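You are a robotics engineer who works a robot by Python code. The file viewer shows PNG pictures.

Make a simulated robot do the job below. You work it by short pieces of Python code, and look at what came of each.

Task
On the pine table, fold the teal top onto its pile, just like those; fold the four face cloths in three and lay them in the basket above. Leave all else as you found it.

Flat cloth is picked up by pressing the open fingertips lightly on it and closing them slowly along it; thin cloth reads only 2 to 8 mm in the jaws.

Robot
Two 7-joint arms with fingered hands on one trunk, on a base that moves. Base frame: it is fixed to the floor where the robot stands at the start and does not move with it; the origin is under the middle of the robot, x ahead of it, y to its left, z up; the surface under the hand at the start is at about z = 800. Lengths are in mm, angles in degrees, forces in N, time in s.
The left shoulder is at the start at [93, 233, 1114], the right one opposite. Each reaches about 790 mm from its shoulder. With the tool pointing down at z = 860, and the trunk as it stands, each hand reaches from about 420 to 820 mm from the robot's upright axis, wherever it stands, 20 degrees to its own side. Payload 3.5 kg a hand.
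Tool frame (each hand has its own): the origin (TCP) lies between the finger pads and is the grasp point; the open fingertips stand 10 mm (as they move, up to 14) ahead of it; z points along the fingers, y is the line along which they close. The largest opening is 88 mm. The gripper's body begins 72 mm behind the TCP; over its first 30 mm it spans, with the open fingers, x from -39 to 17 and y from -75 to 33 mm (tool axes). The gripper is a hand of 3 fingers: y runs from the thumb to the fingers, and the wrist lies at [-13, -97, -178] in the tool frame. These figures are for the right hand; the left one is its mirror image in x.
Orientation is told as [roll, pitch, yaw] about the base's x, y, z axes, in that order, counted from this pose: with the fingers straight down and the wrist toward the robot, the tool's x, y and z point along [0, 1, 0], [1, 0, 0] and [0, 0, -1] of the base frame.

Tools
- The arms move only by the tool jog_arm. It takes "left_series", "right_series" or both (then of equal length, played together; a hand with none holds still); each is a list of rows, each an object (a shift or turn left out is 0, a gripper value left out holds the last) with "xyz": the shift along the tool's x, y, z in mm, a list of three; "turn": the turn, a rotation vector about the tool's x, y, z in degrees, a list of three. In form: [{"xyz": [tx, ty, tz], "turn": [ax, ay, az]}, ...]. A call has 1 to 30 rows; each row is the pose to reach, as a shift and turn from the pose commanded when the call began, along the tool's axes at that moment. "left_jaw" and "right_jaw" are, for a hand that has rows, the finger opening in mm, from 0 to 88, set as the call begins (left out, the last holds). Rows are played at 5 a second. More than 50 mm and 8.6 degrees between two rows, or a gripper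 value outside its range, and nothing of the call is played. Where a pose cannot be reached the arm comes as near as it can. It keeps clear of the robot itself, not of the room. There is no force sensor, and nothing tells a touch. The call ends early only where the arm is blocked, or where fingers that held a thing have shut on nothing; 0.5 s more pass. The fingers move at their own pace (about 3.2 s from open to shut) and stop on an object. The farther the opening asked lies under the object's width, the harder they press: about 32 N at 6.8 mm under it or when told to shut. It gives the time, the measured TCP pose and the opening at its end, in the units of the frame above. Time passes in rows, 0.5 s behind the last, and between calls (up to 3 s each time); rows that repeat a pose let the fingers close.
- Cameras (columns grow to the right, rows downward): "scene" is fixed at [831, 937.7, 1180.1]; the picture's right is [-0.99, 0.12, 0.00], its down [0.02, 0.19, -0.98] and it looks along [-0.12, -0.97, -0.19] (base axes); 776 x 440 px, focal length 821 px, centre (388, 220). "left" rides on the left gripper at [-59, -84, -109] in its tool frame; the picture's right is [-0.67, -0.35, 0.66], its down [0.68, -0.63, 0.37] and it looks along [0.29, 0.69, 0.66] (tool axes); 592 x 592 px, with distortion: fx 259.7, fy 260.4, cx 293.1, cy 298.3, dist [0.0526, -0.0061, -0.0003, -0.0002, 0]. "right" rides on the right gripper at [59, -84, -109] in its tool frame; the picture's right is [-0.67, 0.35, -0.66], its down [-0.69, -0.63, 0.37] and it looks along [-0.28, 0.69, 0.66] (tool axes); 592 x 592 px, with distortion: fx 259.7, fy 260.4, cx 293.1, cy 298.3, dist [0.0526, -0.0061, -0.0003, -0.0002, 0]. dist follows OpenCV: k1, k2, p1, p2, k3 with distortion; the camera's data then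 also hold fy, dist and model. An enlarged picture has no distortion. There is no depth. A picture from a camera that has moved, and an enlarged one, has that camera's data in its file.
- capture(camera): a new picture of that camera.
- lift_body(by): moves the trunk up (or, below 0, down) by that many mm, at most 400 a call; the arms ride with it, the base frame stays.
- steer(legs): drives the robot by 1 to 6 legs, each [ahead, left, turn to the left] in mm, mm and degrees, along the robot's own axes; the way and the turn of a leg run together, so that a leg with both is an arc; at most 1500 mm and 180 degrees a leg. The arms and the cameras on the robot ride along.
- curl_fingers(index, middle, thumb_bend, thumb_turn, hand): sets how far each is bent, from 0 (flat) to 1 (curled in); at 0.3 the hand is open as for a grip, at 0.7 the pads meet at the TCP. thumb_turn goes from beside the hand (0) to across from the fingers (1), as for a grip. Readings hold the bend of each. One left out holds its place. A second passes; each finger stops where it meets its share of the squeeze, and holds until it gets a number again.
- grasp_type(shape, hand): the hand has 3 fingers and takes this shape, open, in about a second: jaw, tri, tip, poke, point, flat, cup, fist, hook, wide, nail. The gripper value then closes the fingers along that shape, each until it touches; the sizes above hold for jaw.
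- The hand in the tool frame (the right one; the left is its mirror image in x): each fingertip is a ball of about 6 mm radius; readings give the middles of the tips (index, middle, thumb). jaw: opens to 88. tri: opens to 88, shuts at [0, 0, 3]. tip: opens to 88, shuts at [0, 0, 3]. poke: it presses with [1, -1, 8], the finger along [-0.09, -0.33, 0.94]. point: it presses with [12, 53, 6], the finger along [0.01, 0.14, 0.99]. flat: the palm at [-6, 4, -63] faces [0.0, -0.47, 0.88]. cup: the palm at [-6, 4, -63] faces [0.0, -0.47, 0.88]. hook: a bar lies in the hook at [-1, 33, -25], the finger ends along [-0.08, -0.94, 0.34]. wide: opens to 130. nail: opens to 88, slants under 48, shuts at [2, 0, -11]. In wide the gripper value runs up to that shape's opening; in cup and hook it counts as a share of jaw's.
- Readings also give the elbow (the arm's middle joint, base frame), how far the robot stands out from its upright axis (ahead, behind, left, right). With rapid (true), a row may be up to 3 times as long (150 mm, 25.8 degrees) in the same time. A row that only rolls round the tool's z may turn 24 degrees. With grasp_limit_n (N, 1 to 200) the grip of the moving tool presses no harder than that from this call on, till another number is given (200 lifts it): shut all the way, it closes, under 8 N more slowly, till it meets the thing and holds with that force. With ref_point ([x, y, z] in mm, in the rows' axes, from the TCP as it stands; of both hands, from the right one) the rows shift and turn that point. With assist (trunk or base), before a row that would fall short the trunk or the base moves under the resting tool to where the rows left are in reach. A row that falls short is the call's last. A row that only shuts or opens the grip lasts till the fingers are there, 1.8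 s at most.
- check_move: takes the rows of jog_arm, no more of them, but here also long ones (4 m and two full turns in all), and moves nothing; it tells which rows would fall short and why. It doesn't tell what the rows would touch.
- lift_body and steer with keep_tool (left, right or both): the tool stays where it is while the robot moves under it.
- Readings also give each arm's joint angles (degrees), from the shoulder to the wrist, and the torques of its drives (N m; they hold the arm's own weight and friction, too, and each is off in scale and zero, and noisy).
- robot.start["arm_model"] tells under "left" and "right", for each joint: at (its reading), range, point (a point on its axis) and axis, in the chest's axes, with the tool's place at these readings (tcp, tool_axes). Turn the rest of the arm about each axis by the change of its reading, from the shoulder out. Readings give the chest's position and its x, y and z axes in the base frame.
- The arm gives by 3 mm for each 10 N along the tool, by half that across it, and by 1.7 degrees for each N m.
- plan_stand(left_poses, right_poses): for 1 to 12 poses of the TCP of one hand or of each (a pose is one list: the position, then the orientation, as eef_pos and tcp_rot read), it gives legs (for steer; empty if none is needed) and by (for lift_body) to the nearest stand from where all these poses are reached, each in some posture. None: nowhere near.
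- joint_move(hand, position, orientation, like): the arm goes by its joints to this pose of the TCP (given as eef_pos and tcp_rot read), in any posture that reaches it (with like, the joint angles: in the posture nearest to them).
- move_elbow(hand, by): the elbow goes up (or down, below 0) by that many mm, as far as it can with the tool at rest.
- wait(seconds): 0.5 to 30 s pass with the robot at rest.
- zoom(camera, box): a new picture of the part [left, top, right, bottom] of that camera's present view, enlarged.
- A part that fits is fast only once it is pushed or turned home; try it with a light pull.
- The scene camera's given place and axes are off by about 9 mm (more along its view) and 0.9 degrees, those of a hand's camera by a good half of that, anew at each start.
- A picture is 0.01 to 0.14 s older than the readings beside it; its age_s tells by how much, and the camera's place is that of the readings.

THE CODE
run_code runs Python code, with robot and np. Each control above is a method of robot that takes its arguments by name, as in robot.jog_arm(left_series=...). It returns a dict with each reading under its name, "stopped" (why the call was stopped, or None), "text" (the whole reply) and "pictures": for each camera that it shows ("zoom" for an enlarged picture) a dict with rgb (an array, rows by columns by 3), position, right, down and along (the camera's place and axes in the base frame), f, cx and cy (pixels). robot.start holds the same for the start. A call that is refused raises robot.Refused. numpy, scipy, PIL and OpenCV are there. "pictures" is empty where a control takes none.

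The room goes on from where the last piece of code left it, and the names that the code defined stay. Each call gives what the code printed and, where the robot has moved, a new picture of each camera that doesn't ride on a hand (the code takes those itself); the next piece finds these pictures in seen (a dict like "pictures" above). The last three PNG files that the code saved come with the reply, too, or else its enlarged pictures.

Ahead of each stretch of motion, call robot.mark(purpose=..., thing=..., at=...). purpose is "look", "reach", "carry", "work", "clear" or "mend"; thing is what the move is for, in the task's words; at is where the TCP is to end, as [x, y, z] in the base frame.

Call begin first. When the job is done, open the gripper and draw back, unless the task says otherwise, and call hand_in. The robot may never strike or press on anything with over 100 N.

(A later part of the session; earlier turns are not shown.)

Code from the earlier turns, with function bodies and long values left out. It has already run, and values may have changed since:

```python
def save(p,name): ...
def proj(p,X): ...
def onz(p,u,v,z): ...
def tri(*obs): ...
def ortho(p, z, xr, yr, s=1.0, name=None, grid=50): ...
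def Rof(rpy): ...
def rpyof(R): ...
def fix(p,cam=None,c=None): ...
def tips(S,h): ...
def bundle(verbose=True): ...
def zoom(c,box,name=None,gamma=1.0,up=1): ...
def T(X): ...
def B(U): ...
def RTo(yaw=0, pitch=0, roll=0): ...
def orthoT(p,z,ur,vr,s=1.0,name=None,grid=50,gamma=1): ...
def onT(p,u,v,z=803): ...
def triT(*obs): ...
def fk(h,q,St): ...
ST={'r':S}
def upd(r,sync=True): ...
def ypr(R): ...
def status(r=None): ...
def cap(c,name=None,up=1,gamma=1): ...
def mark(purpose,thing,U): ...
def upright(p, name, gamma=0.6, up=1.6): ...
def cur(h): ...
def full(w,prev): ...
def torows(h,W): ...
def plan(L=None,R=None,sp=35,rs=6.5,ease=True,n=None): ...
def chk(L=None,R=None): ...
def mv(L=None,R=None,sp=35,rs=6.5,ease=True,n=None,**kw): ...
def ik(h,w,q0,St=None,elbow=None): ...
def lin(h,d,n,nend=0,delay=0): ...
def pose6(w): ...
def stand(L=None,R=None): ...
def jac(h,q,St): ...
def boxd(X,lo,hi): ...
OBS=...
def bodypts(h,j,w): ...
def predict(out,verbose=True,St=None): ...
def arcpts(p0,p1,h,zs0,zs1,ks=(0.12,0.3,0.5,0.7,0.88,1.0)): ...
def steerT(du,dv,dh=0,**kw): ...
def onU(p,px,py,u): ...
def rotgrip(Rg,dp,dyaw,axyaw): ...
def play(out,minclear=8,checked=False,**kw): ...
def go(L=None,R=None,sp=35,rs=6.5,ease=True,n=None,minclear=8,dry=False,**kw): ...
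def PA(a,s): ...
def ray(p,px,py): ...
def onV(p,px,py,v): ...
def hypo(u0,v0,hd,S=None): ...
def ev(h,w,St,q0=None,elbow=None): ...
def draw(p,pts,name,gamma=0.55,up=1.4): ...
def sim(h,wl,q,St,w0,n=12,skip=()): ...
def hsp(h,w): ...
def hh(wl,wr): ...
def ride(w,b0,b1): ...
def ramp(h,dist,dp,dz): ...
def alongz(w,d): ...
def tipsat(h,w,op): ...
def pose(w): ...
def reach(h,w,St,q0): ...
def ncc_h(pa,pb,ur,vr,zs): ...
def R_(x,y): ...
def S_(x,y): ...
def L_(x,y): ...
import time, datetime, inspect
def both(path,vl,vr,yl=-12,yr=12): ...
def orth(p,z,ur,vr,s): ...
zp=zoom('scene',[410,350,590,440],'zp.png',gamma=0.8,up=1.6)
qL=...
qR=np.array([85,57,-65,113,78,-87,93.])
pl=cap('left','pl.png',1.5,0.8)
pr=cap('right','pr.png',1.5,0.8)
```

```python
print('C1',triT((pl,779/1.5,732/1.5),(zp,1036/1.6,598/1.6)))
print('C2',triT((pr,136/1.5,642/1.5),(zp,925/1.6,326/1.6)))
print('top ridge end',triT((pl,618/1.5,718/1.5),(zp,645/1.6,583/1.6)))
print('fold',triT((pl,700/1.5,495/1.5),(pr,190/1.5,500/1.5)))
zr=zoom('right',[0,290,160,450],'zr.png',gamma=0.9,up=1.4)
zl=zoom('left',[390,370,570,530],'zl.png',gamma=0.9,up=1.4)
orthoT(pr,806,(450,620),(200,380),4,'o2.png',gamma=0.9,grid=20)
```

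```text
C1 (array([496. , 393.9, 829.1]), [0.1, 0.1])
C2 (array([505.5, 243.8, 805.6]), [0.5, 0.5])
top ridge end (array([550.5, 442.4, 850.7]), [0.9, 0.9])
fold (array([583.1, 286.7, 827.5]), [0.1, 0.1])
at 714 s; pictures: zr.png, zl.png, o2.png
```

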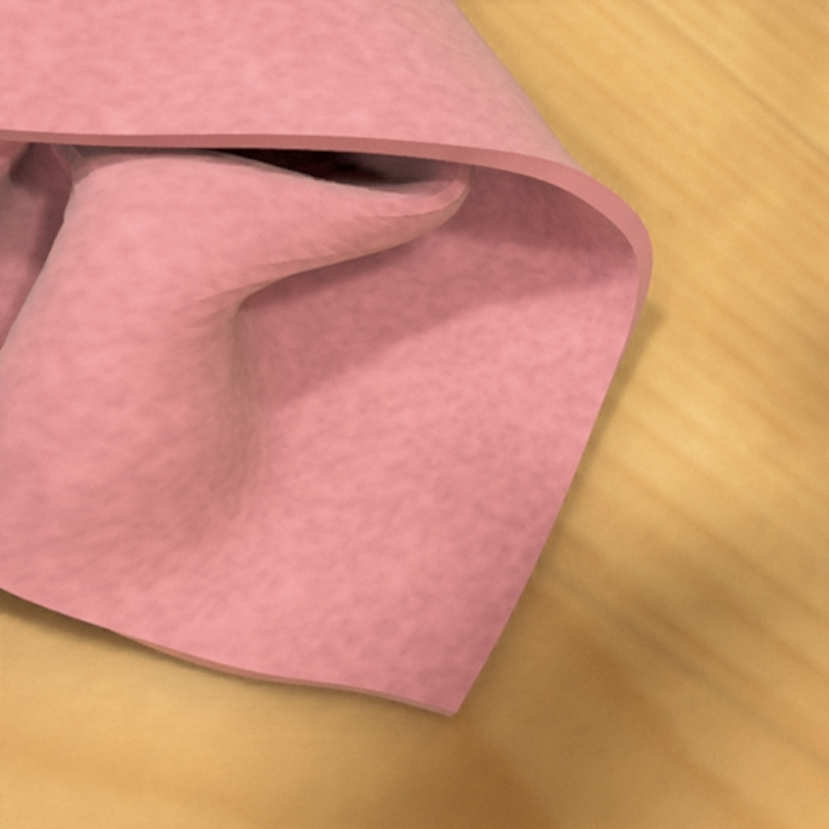

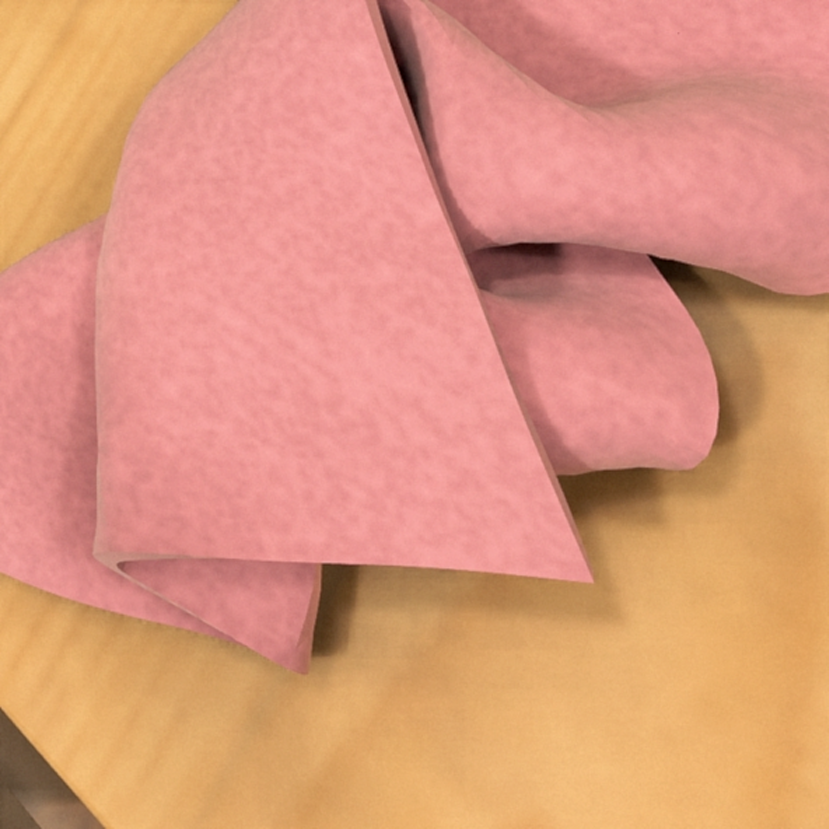

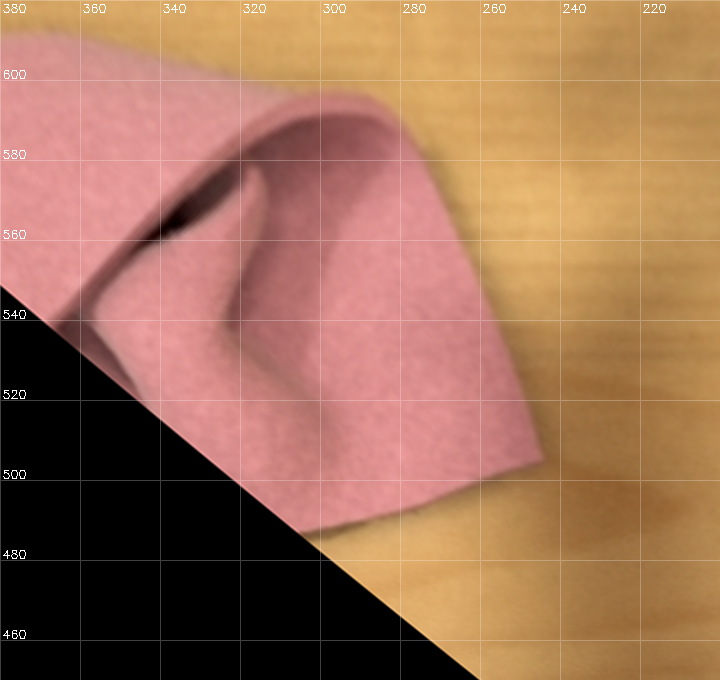

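```python
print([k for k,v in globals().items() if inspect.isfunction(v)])
for op in (60,50,44,36,28,20,10,0):
    print(op,np.round(tipsat('right',(0,0,0,0,0,0),op),1).tolist())
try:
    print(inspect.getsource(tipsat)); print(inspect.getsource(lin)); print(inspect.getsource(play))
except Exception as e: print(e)
```

```text
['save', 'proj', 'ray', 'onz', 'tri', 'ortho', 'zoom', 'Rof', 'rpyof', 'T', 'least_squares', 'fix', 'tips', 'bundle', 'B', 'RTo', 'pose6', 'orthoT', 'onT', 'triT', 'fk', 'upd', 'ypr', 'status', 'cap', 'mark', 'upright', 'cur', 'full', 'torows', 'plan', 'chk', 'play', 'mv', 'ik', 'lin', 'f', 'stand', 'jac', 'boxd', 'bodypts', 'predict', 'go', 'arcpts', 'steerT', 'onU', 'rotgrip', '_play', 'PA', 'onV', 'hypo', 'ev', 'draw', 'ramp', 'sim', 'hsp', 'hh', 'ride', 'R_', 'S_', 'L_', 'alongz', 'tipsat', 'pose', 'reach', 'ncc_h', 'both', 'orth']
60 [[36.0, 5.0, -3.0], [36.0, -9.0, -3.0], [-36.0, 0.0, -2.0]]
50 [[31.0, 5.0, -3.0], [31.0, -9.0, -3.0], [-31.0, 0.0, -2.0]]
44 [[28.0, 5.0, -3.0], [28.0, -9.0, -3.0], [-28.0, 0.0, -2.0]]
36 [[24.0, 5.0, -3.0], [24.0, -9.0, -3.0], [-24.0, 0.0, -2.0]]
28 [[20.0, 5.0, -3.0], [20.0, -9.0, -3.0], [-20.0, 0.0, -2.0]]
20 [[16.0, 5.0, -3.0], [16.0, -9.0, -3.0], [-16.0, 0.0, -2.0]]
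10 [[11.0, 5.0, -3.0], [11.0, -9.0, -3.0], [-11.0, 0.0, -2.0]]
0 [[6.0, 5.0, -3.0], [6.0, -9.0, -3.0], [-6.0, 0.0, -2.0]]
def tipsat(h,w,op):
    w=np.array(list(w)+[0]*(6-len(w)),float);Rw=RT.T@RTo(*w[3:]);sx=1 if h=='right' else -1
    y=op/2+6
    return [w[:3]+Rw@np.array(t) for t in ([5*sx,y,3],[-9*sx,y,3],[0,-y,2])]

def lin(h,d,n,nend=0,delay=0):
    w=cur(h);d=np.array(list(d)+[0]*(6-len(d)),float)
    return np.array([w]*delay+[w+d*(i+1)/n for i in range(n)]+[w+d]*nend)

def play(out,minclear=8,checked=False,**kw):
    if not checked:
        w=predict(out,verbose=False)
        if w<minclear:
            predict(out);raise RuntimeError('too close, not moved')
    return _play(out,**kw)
at 714 s; pictures: none, as the robot has not moved
```

```python
import linecache,re
keys=[k for k in linecache.cache if re.fullmatch(r'code\d+',k)]
keys.sort(key=lambda k:int(k[4:]))
print(len(keys),keys[:2],keys[-2:])
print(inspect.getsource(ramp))
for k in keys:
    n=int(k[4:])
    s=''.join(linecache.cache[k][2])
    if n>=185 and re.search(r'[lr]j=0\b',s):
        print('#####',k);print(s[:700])
```

```text
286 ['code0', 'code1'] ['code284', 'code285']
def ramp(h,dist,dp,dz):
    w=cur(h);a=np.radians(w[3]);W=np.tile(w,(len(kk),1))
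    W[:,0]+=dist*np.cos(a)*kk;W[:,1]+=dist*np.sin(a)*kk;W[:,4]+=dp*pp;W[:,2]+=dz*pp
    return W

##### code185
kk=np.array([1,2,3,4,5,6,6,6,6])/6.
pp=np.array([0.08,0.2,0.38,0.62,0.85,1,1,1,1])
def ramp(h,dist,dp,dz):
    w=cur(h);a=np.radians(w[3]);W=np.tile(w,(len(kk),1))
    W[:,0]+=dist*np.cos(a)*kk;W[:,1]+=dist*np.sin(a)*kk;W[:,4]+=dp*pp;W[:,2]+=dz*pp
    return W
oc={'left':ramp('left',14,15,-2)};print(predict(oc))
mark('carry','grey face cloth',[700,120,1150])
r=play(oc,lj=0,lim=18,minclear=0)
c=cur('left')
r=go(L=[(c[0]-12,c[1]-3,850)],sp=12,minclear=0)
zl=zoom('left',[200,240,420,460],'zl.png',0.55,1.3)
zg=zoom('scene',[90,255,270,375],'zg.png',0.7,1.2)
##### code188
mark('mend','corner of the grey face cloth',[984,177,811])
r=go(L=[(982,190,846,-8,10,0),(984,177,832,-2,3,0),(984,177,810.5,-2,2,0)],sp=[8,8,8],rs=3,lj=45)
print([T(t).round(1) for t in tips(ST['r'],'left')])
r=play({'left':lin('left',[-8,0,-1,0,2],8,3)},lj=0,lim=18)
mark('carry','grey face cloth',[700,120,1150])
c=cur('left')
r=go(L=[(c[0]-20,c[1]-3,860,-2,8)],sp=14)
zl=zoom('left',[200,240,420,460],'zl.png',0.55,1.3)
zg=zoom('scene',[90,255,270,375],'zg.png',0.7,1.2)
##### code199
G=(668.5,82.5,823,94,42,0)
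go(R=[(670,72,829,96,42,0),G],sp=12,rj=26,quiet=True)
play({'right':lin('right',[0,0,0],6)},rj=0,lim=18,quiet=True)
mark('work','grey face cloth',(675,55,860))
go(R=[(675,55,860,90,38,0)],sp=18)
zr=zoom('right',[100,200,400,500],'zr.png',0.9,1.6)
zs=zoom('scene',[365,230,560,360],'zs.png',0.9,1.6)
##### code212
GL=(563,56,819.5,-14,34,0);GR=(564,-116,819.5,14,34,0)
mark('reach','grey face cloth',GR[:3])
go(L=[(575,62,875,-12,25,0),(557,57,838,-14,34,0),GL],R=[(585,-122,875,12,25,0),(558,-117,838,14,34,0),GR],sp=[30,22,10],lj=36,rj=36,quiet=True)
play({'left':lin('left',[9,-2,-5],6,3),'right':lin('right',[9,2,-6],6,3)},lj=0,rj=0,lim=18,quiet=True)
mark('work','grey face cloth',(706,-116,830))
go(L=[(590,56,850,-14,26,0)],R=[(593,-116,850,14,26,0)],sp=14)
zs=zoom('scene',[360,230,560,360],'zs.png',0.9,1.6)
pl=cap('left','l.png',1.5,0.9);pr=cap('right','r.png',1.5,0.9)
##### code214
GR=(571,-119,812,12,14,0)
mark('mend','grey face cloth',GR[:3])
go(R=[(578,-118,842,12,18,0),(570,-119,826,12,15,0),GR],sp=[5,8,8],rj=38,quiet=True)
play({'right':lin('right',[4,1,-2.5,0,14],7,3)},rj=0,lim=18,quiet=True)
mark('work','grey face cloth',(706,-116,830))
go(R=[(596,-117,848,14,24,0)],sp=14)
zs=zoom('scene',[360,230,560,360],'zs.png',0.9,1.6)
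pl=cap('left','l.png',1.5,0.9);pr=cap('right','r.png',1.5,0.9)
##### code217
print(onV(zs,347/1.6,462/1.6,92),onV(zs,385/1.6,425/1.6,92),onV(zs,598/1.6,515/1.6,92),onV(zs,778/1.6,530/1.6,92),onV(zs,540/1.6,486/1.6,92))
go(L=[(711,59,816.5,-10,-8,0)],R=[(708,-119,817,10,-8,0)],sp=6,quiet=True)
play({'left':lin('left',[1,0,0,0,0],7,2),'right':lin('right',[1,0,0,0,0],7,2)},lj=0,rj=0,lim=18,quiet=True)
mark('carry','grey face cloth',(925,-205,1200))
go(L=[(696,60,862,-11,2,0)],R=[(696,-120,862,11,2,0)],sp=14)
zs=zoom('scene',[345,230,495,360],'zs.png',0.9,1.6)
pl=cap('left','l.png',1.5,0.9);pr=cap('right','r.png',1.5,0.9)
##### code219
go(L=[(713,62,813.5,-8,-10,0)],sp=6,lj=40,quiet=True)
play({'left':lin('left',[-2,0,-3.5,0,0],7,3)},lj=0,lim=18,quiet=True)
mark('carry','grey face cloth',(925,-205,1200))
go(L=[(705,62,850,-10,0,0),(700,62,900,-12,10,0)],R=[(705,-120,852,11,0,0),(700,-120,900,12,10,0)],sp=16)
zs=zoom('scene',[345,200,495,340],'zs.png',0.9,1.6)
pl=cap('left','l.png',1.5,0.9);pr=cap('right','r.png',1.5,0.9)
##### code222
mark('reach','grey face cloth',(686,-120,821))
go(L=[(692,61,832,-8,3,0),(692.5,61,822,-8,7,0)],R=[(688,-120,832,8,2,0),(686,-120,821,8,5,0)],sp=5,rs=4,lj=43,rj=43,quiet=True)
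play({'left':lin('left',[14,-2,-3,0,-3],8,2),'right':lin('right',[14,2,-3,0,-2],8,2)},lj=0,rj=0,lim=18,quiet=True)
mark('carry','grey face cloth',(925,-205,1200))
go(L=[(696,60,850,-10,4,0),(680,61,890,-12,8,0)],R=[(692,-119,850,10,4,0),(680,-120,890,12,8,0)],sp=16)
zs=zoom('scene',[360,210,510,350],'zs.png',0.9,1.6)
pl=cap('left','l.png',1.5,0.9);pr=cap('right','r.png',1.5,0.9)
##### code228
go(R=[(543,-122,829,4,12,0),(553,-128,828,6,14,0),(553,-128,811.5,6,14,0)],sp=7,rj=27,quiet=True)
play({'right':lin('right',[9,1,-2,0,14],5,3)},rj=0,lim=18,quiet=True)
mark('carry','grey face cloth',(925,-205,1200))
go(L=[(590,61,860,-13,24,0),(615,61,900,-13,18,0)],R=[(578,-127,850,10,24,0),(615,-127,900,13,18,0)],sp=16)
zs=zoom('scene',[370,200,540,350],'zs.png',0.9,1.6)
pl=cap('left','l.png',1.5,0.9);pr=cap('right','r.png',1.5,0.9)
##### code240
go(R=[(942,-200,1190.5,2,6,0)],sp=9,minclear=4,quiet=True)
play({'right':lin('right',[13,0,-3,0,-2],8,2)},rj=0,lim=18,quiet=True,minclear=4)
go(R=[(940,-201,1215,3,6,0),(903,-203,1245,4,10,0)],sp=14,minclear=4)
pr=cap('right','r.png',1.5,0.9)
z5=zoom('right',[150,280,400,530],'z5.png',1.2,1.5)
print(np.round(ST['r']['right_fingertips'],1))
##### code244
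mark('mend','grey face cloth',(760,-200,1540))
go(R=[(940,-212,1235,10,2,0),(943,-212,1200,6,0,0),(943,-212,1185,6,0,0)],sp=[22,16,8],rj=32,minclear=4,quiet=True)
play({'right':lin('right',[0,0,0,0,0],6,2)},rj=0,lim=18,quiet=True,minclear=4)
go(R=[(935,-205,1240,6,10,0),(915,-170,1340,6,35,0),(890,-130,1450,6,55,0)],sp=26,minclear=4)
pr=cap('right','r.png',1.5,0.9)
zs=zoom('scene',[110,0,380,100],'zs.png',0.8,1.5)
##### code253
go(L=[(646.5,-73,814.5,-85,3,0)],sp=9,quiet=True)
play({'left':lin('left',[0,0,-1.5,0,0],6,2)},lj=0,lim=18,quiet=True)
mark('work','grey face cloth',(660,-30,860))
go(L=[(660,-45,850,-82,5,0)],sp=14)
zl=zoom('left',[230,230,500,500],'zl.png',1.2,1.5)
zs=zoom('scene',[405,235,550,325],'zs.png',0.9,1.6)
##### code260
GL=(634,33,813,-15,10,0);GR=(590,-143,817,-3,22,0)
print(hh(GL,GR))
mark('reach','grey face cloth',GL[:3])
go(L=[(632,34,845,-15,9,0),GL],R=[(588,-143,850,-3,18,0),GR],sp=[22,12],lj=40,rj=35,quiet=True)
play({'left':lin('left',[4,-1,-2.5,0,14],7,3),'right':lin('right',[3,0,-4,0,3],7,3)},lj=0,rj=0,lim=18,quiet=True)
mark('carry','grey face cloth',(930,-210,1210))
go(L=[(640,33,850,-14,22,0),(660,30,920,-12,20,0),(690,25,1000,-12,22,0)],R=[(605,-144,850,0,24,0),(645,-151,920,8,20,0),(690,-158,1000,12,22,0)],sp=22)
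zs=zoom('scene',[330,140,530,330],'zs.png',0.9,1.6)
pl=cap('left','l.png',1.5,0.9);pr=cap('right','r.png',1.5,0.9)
at 714 s; pictures: none, as the robot has not moved
```

```python
GR=(511.5,276,812,-60,0,0)
Lw=[(520,430,985,-20,20,0),(462,440,905,-14,36,0)]
Rw=[(520,250,945,-30,4,0),(511.5,276,845,-60,0,0)]
print([hh(a,b) for a,b in zip(Lw,Rw)],hh(Lw[1],GR))
go(L=Lw,R=Rw,sp=30,dry=True)
go(R=Rw+[GR],sp=30,dry=True)
```

```text
[(52, 4, 17, 'shelf', 297), (42, 3, 16, 'shelf', 331)] (28, 3, 16, 'shelf', 349)
left clear {} end elbow [263. 780. 948.] q [ 29  42 -57 134   1 -96 102] lim 8 err 0
right clear {'table': 89} end elbow [ 326.  110. 1107.] q [  83   21  -86   81   93 -121  172] lim 0 err 0
right clear {'table': 57} end elbow [ 321.  117. 1086.] q [  80   19  -87   77   88 -117  170] lim 0 err 0
at 714 s; pictures: scene
```

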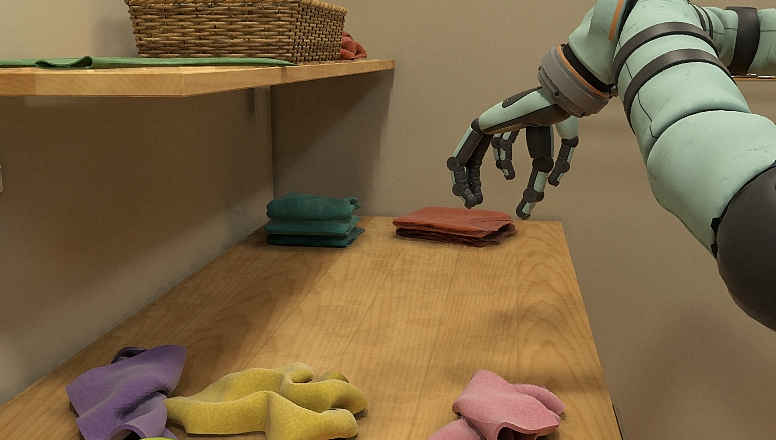

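```python
GR=(512.5,276.3,812,-52,1,0)
Lw=[(520,440,985,-22,20,0),(465,452,910,-20,36,0)]
Rw=[(520,250,945,-26,4,0),(512.5,276.3,840,-52,1,0)]
print([hh(a,b) for a,b in zip(Lw,Rw)],hh(Lw[1],GR))
go(L=Lw,R=Rw,sp=30,lj=26,rj=33)
print([T(t).round(1) for t in tips(ST['r'],'right')])
zr=zoom('right',[170,280,400,510],'zr.png',1.0,1.5)
pts=tipsat('right',GR,33)
pts=[p*[1,1,0]+[0,0,804.5] for p in pts]
draw(zr,pts,'zr.png',1.0,1.5)
zp=zoom('scene',[430,330,610,440],'zp.png',gamma=0.8,up=1.5)
```

```text
[(68, 4, 17, 'shelf', 297), (45, 2, 17, 'shelf', 347)] (42, 1, 17, 'shelf', 361)
left clear {} end elbow [245. 806. 956.] q [ 24  47 -50 136   0 -82  92] lim 7 err 0
right clear {'table': 85} end elbow [ 321.   99. 1097.] q [  81   22  -85   85   86 -119  165] lim 7 err 0
t 716.6 stopped None base [ 11.4 406.7] -10.1 chest [  20.3  404.6 1165.8] bow 7.1 travel [-242.0, 212.0] out [560.0, 260.0, 510.0, 320.0]
  left [466.7 451.6 910.1] [-20.   35.9  -0.3] w 25.2 elbow [244.2 806.2 958. ] q [ 24  47 -50 136   1 -82  92]
  right [513.5 276.2 840.4] [-51.9   1.1  -0.2] w 33.3 elbow [ 321.6   97.7 1099. ] q [  81   22  -85   85   86 -119  165]
[array([531.5, 261. , 837.1]), array([519.9, 252.4, 838.2]), array([499.3, 294.7, 838. ])]
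at 717 s; pictures: scene, zr.png, zp.png
```

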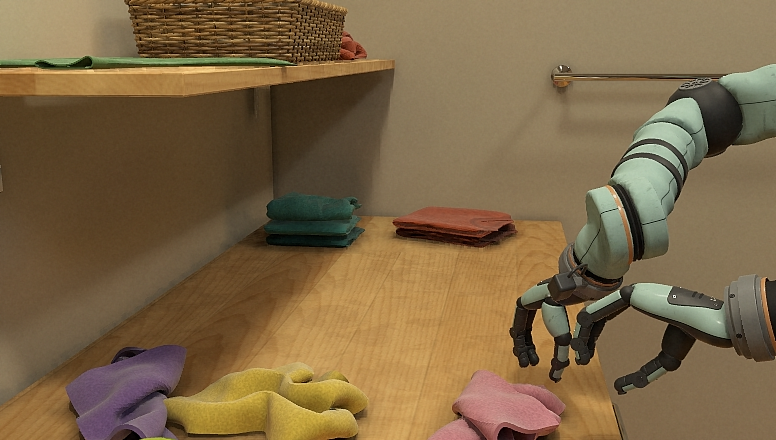

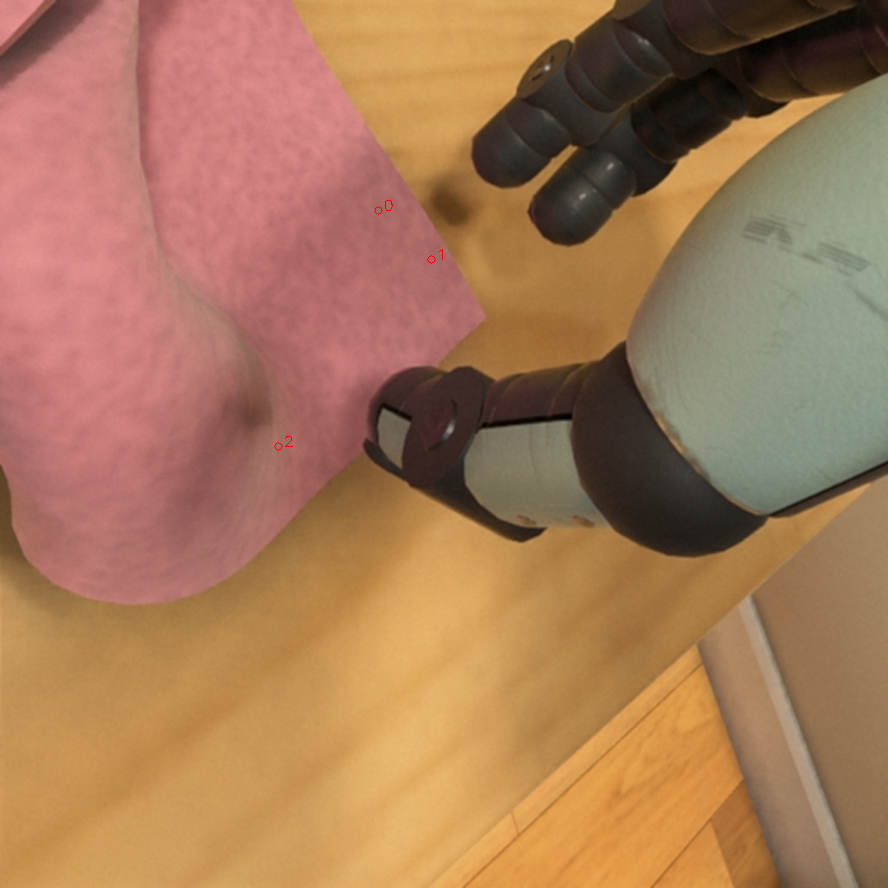

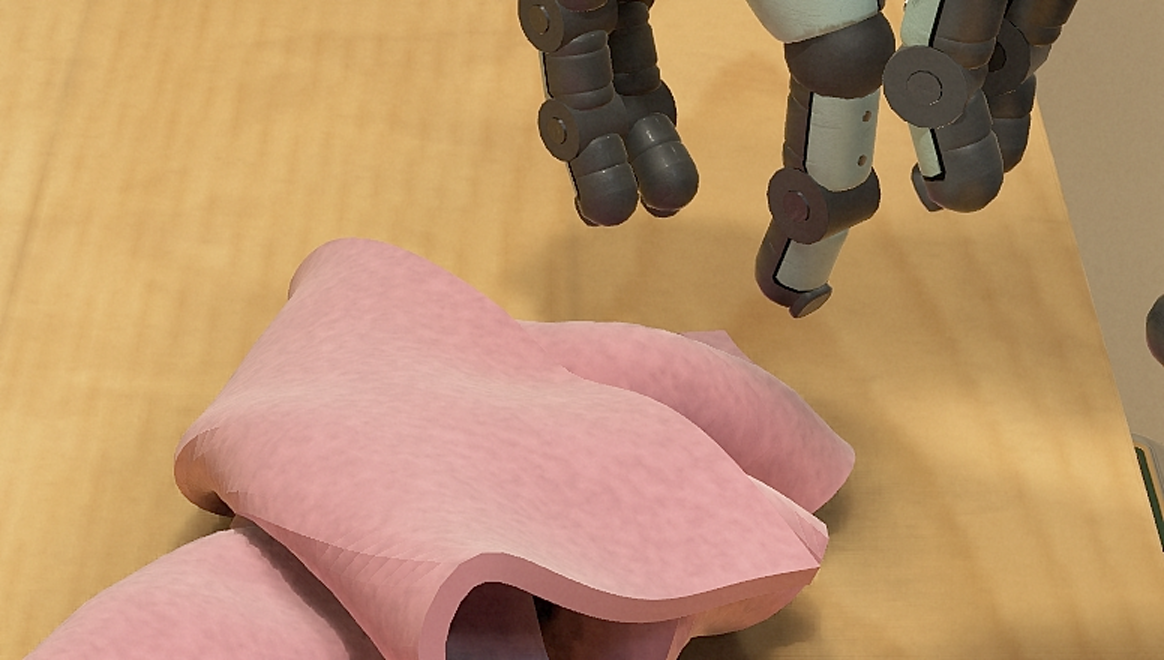

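```python
go(R=[(511.5,277,810.3,-52,1,0)],sp=9,quiet=True)
print([T(t).round(1) for t in tips(ST['r'],'right')])
play({'right':lin('right',[0,0,-1,0,0],6,2)},rj=0,lim=18,quiet=True)
mark('work','pink face cloth: lift the right corner',(520,250,850))
go(R=[(516,266,832,-48,3,0),(522,245,850,-30,6,0)],sp=14)
zr=zoom('right',[130,250,430,550],'zr.png',1.0,1.5)
zl=zoom('left',[250,230,592,592],'zl.png',1.0,1.5)
zp=zoom('scene',[420,330,600,440],'zp.png',gamma=0.8,up=1.5)
```

```text
right clear {'table': 55} end elbow [ 316.  106. 1079.] q [  78   20  -86   81   81 -115  163] lim 7 err 0
[array([530.1, 262.9, 810.1]), array([518.3, 252.7, 809.9]), array([498.3, 295.4, 810.1])]
right clear {'table': 64} end elbow [ 303.   44. 1107.] q [  79   34  -87   97   66 -103  142] lim 9 err 0
t 722.8 stopped None base [ 11.4 406.7] -10.1 chest [  20.2  404.1 1165.8] bow 7.1 travel [-242.0, 212.0] out [560.0, 260.0, 510.0, 370.0]
  left [466.8 451.4 910. ] [-20.   35.9  -0.3] w 25.2 elbow [244.2 806.2 958. ] q [ 24  47 -50 136   1 -82  92]
  right [523.2 244.3 850.3] [-30.    6.1  -0.1] w 0.0 elbow [ 303.9   41.1 1107. ] q [  79   34  -87   98   66 -104  143]
at 723 s; pictures: scene, zr.png, zl.png, zp.png
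```

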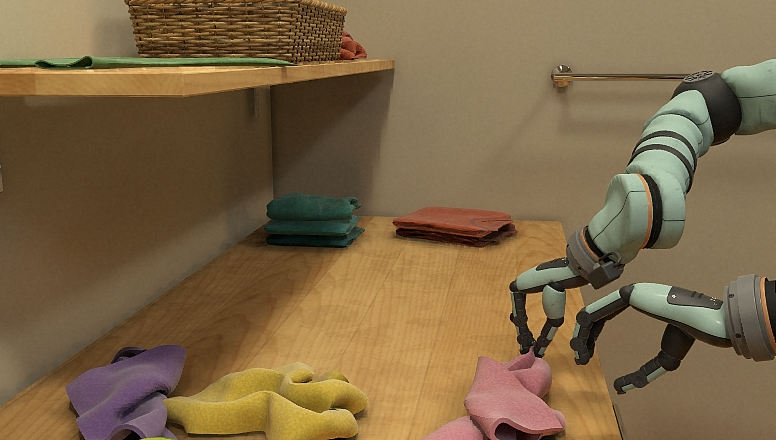

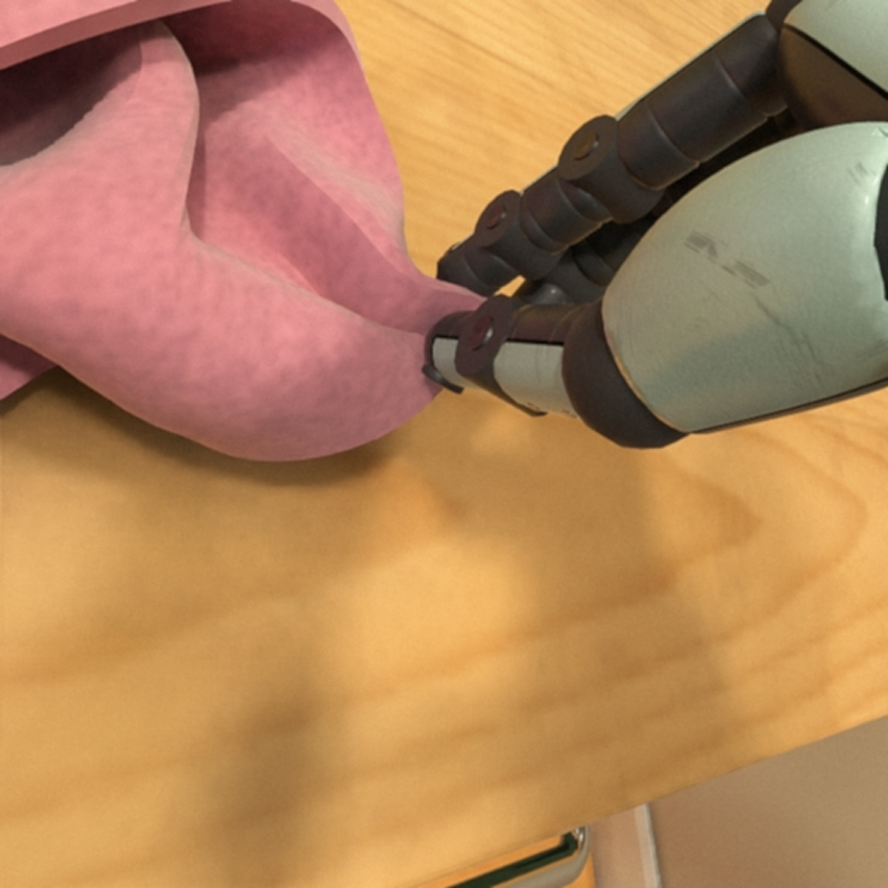

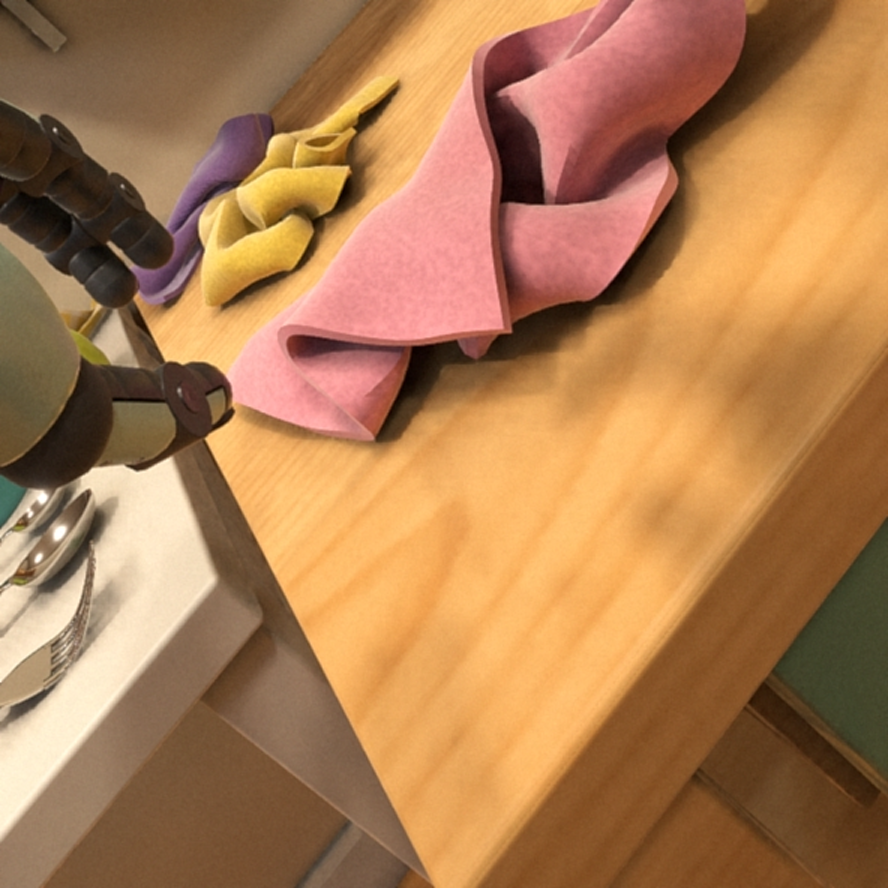

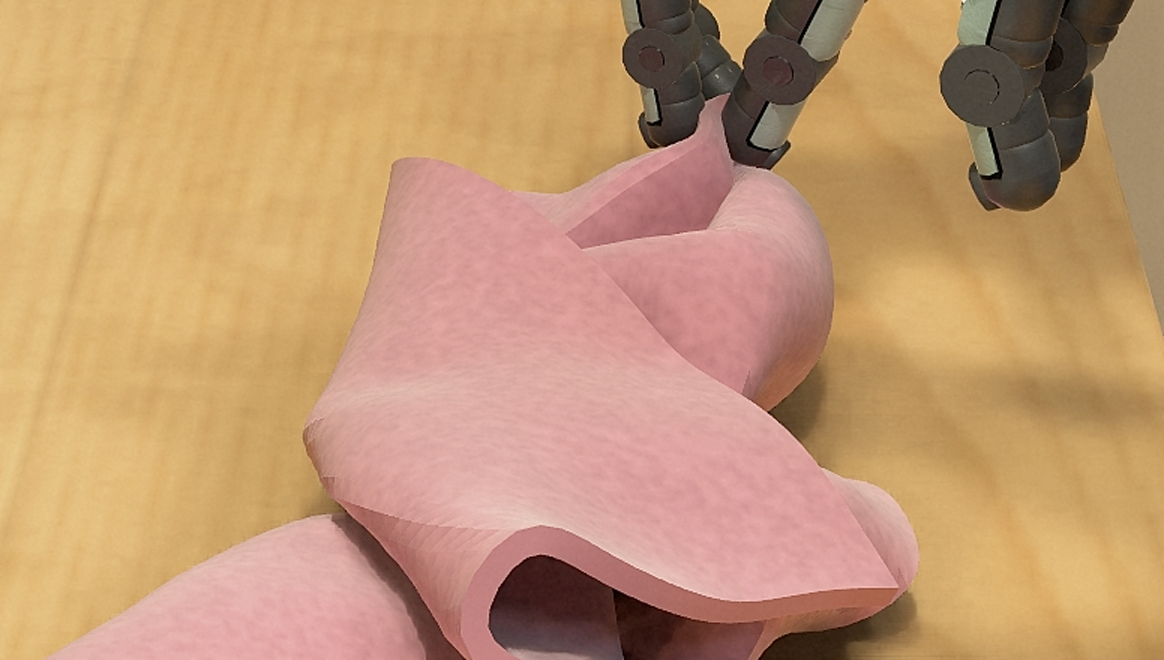

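```python
C1=triT((zl,511/1.5,330/1.5),(zp,899/1.5,588/1.5));print(C1)
print('ridge end',triT((zl,290/1.5,327/1.5),(zp,540/1.5,527/1.5)))
print('valley',triT((zl,400/1.5,340/1.5),(zp,720/1.5,601/1.5)))
print('edge',triT((zl,492/1.5,225/1.5),(zp,770/1.5,412/1.5)))
for G in [(507,394,829,-10,40,0),(505,394,828,-8,44,0)]:
    print(G,np.round(tipsat('left',G,26)).tolist(),np.round(tipsat('left',G,0)).tolist(),hh(G,cur('right')))
go(L=[(478,402,850,-10,42,0),(489,398,833,-10,42,0),G],sp=14,dry=True)
```

```text
(array([492.5, 390.6, 822.9]), [1.4, 1.4])
ridge end (array([549.7, 430.4, 847.9]), [1.3, 1.3])
valley (array([521.6, 410.6, 828.7]), [0.9, 0.9])
edge (array([512.1, 364.6, 838.2]), [3.3, 3.3])
(507, 394, 829, -10, 40, 0) [[522.0, 386.0, 839.0], [525.0, 400.0, 839.0], [494.0, 396.0, 815.0]] [[513.0, 388.0, 831.0], [515.0, 402.0, 831.0], [504.0, 395.0, 824.0]] (42, 4, 17, 'shelf', 348)
(505, 394, 828, -8, 44, 0) [[520.0, 387.0, 839.0], [522.0, 401.0, 839.0], [493.0, 396.0, 813.0]] [[511.0, 388.0, 830.0], [513.0, 402.0, 830.0], [502.0, 394.0, 822.0]] (46, 4, 17, 'shelf', 348)
left clear {'table': 48, 'white': 71} end elbow [238. 710. 900.] q [ 26  26 -58 106 -27 -83 108] lim 10 err 0
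at 723 s; pictures: scene
```

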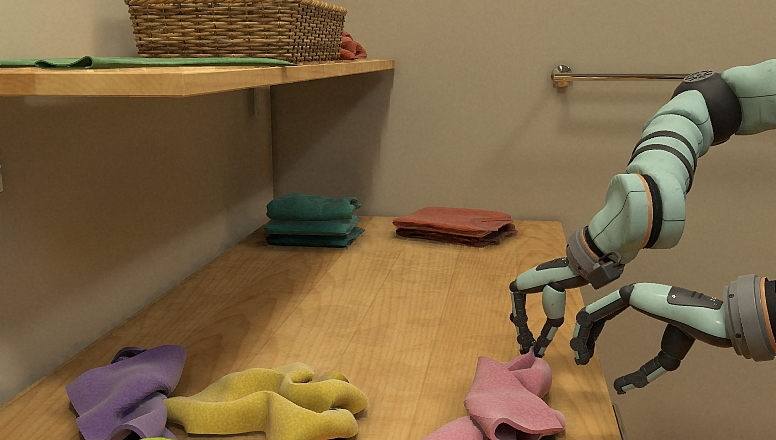

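```python
G=(511,393,825.5,-8,44,0)
mark('reach','left corner of the pink face cloth',G[:3])
go(L=[(474,408,855,-10,42,0),(488,397,827,-8,44,0),G],sp=[18,12,8],lj=32,quiet=True)
print([T(t).round(1) for t in tips(ST['r'],'left')])
zl=zoom('left',[200,260,420,480],'zl.png',1.0,1.5)
zp=zoom('scene',[490,370,610,440],'zp.png',gamma=0.8,up=1.5)
```

```text
left clear {'table': 43, 'white': 68} end elbow [240. 708. 901.] q [ 27  26 -58 105 -27 -82 108] lim 10 err 0
[array([529.6, 386. , 838.4]), array([533. , 398.3, 837.7]), array([498.4, 394.7, 807.9])]
at 726 s; pictures: scene, zl.png, zp.png
```

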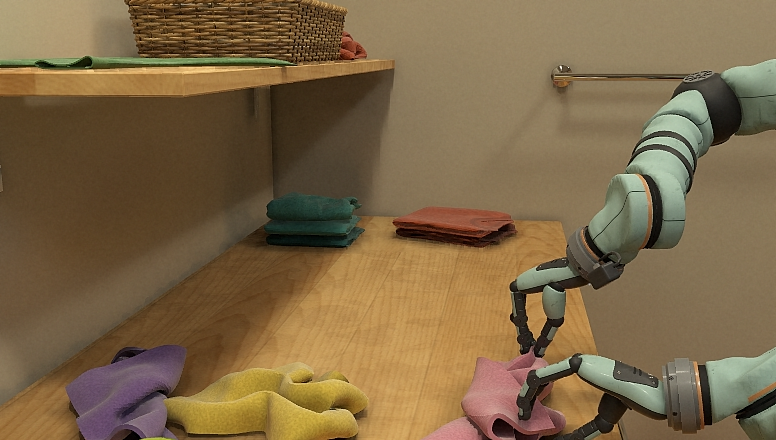

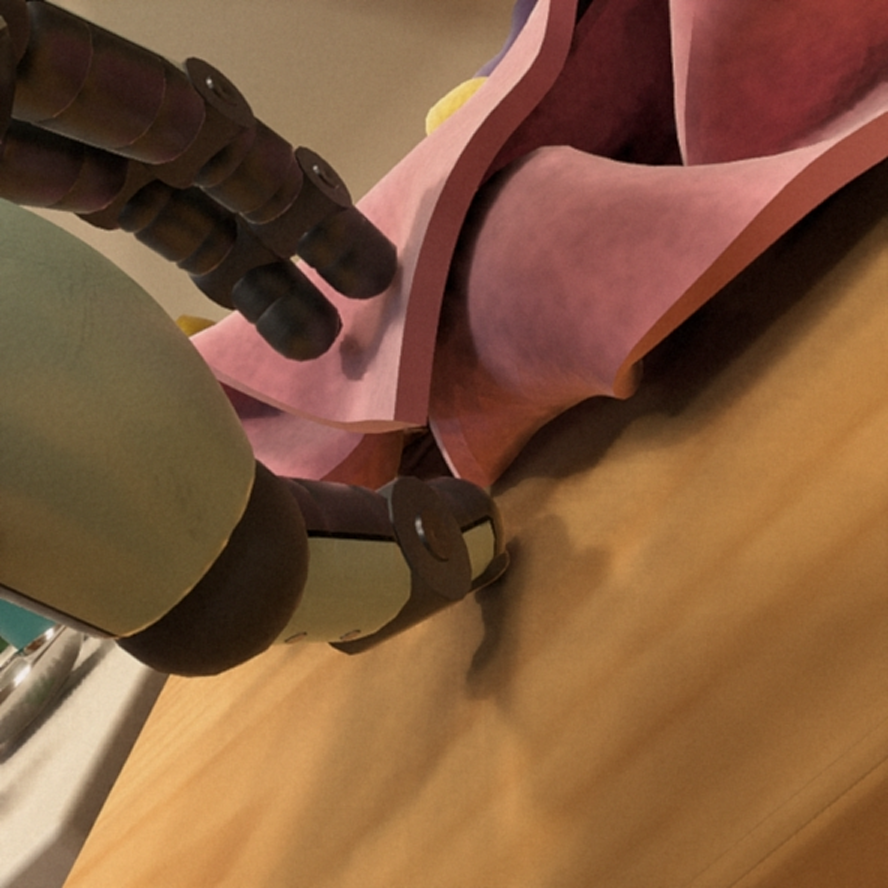

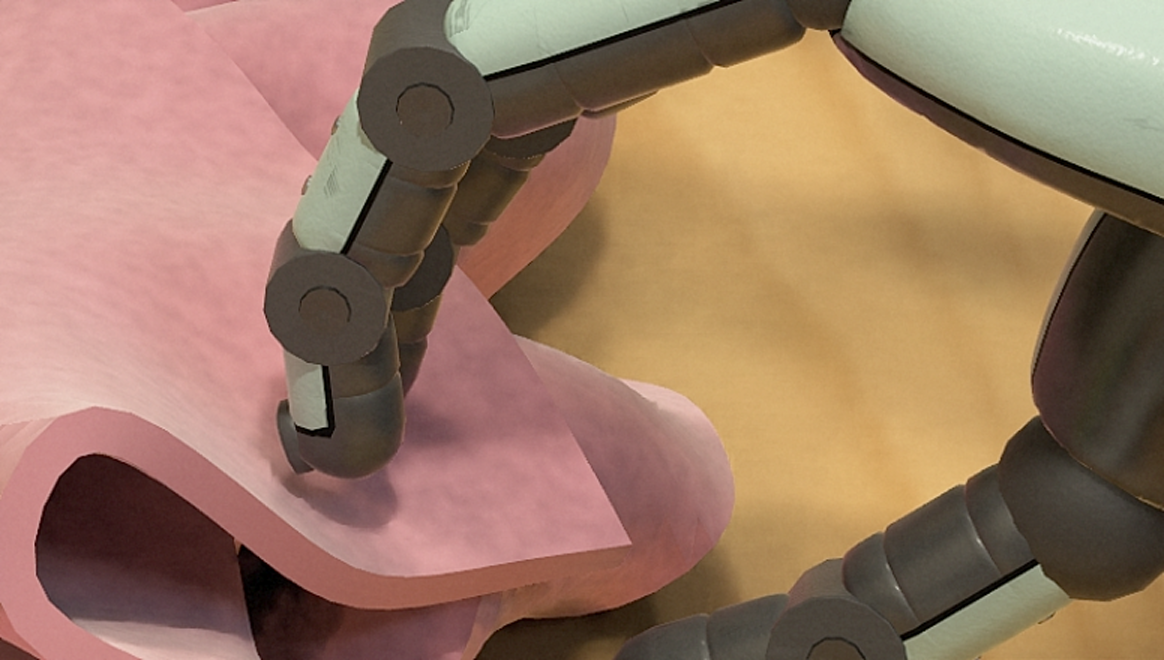

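```python
play({'left':lin('left',[4,-0.5,0,0,0],5,3)},lj=0,lim=18,quiet=True)
mark('work','pink face cloth: lift by two corners',(560,330,1060))
go(L=[(522,400,865,-10,38,0),(535,415,915,-12,28,0)],R=[(526,243,868,-22,8,0),(535,238,900,-12,10,0)],sp=16)
zs=zoom('scene',[380,240,620,440],'zs.png',0.9,1.5)
pl=cap('left','pl.png',1.5,0.9);pr=cap('right','pr.png',1.5,0.9)
```

```text
left clear {'table': 52, 'white': 73} end elbow [285. 720. 933.] q [ 34  30 -41 121  16 -93  85] lim 23 err 0
right clear {'table': 102} end elbow [ 290.    4. 1141.] q [ 83  43 -86 106  57 -88 122] lim 31 err 0
t 731.4 stopped None base [ 11.4 406.7] -10.1 chest [  20.5  403.6 1165.7] bow 7.1 travel [-242.0, 212.0] out [580.0, 260.0, 430.0, 410.0]
  left [537.  414.3 915.2] [-11.8  28.   -0.1] w 0.0 elbow [283.5 718.5 933. ] q [ 34  30 -41 121  16 -94  85]
  right [536.5 237.6 899.6] [-11.9  10.1   0. ] w 0.0 elbow [ 290.6    2.3 1143. ] q [ 83  43 -86 106  57 -88 123]
at 731 s; pictures: scene, zs.png, pl.png, pr.png
```

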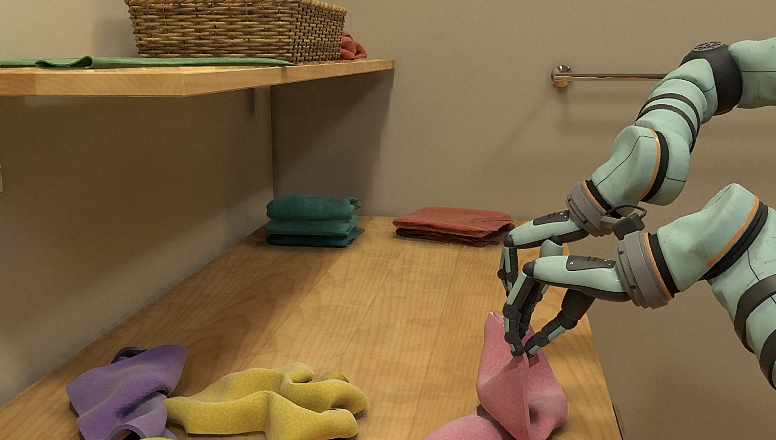

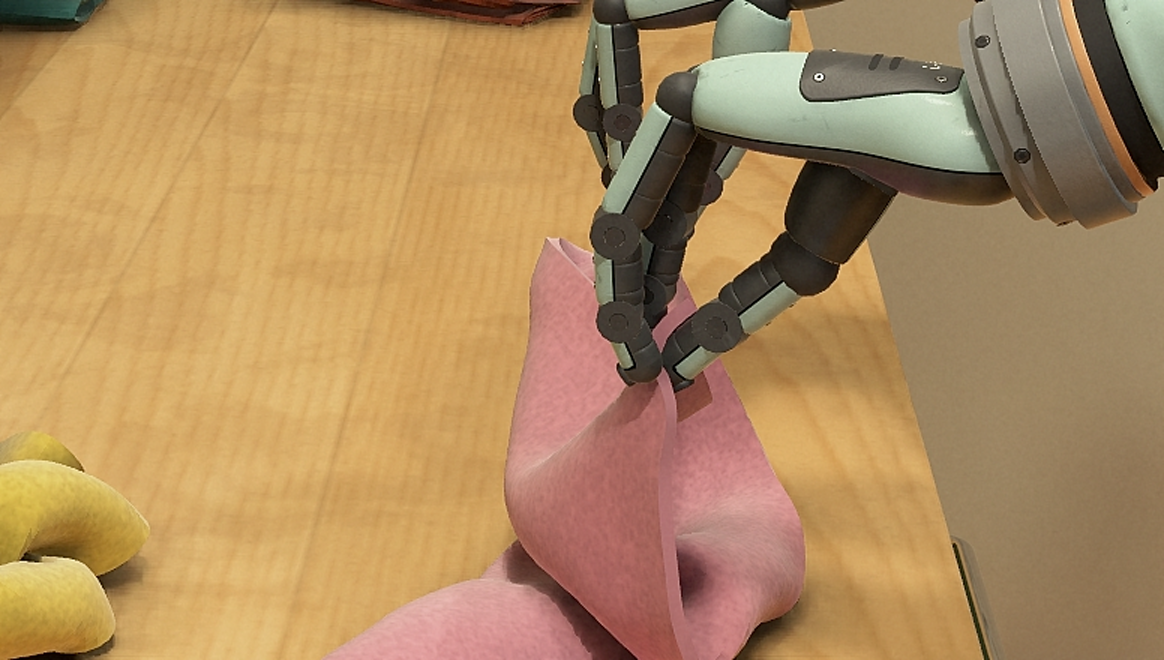

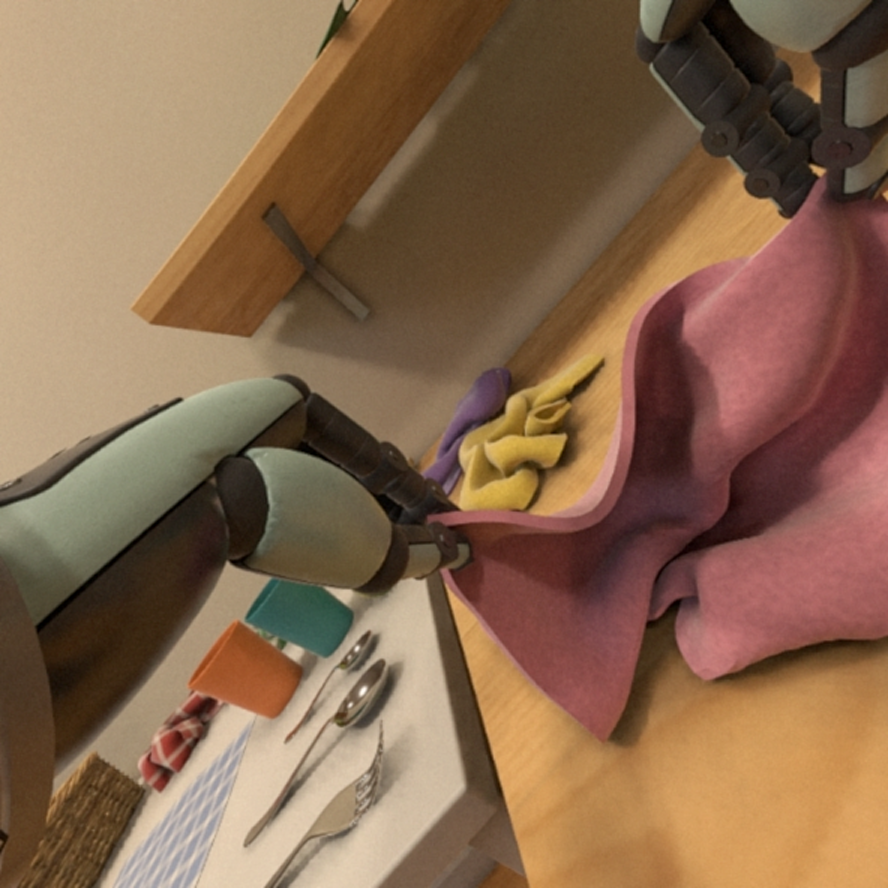

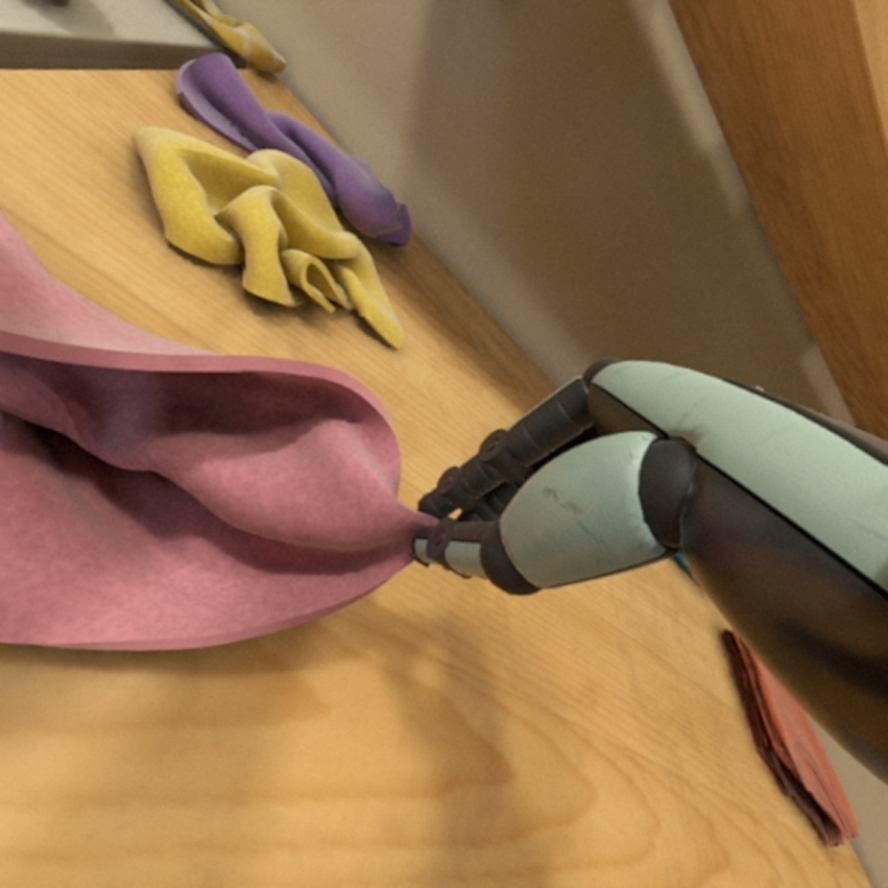

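```python
Lw=[(552,422,1010,-16,16,0),(575,415,1100,-18,14,0)]
Rw=[(540,222,990,-6,12,0),(540,208,1082,-2,14,0)]
go(L=Lw,R=Rw,sp=30)
zs=zoom('scene',[330,100,690,440],'zs.png',0.9,1.3)
pl=cap('left','pl.png',1.5,0.9);pr=cap('right','pr.png',1.5,0.9)
```

```text
left clear {'white': 116} end elbow [ 384.  643. 1029.] q [  61   24  -16  112   71 -133   82] lim 22 err 0
right clear {} end elbow [ 248.  -42. 1246.] q [ 98  60 -77 113  75 -81 100] lim 30 err 0
t 733.8 stopped None base [ 11.4 406.7] -10.1 chest [  20.8  403.2 1166. ] bow 7.1 travel [-242.0, 212.0] out [590.0, 260.0, 380.0, 460.0]
  left [ 576.1  414.7 1099.9] [-17.8  14.1   0.2] w 0.0 elbow [ 385.8  650.9 1036. ] q [  62   26  -18  113   72 -133   84]
  right [ 540.9  207.8 1082. ] [-2.3 13.8  0.2] w 0.0 elbow [ 249.   -43.2 1245. ] q [ 98  60 -76 114  76 -82 101]
at 735 s; pictures: scene, zs.png, pl.png, pr.png
```

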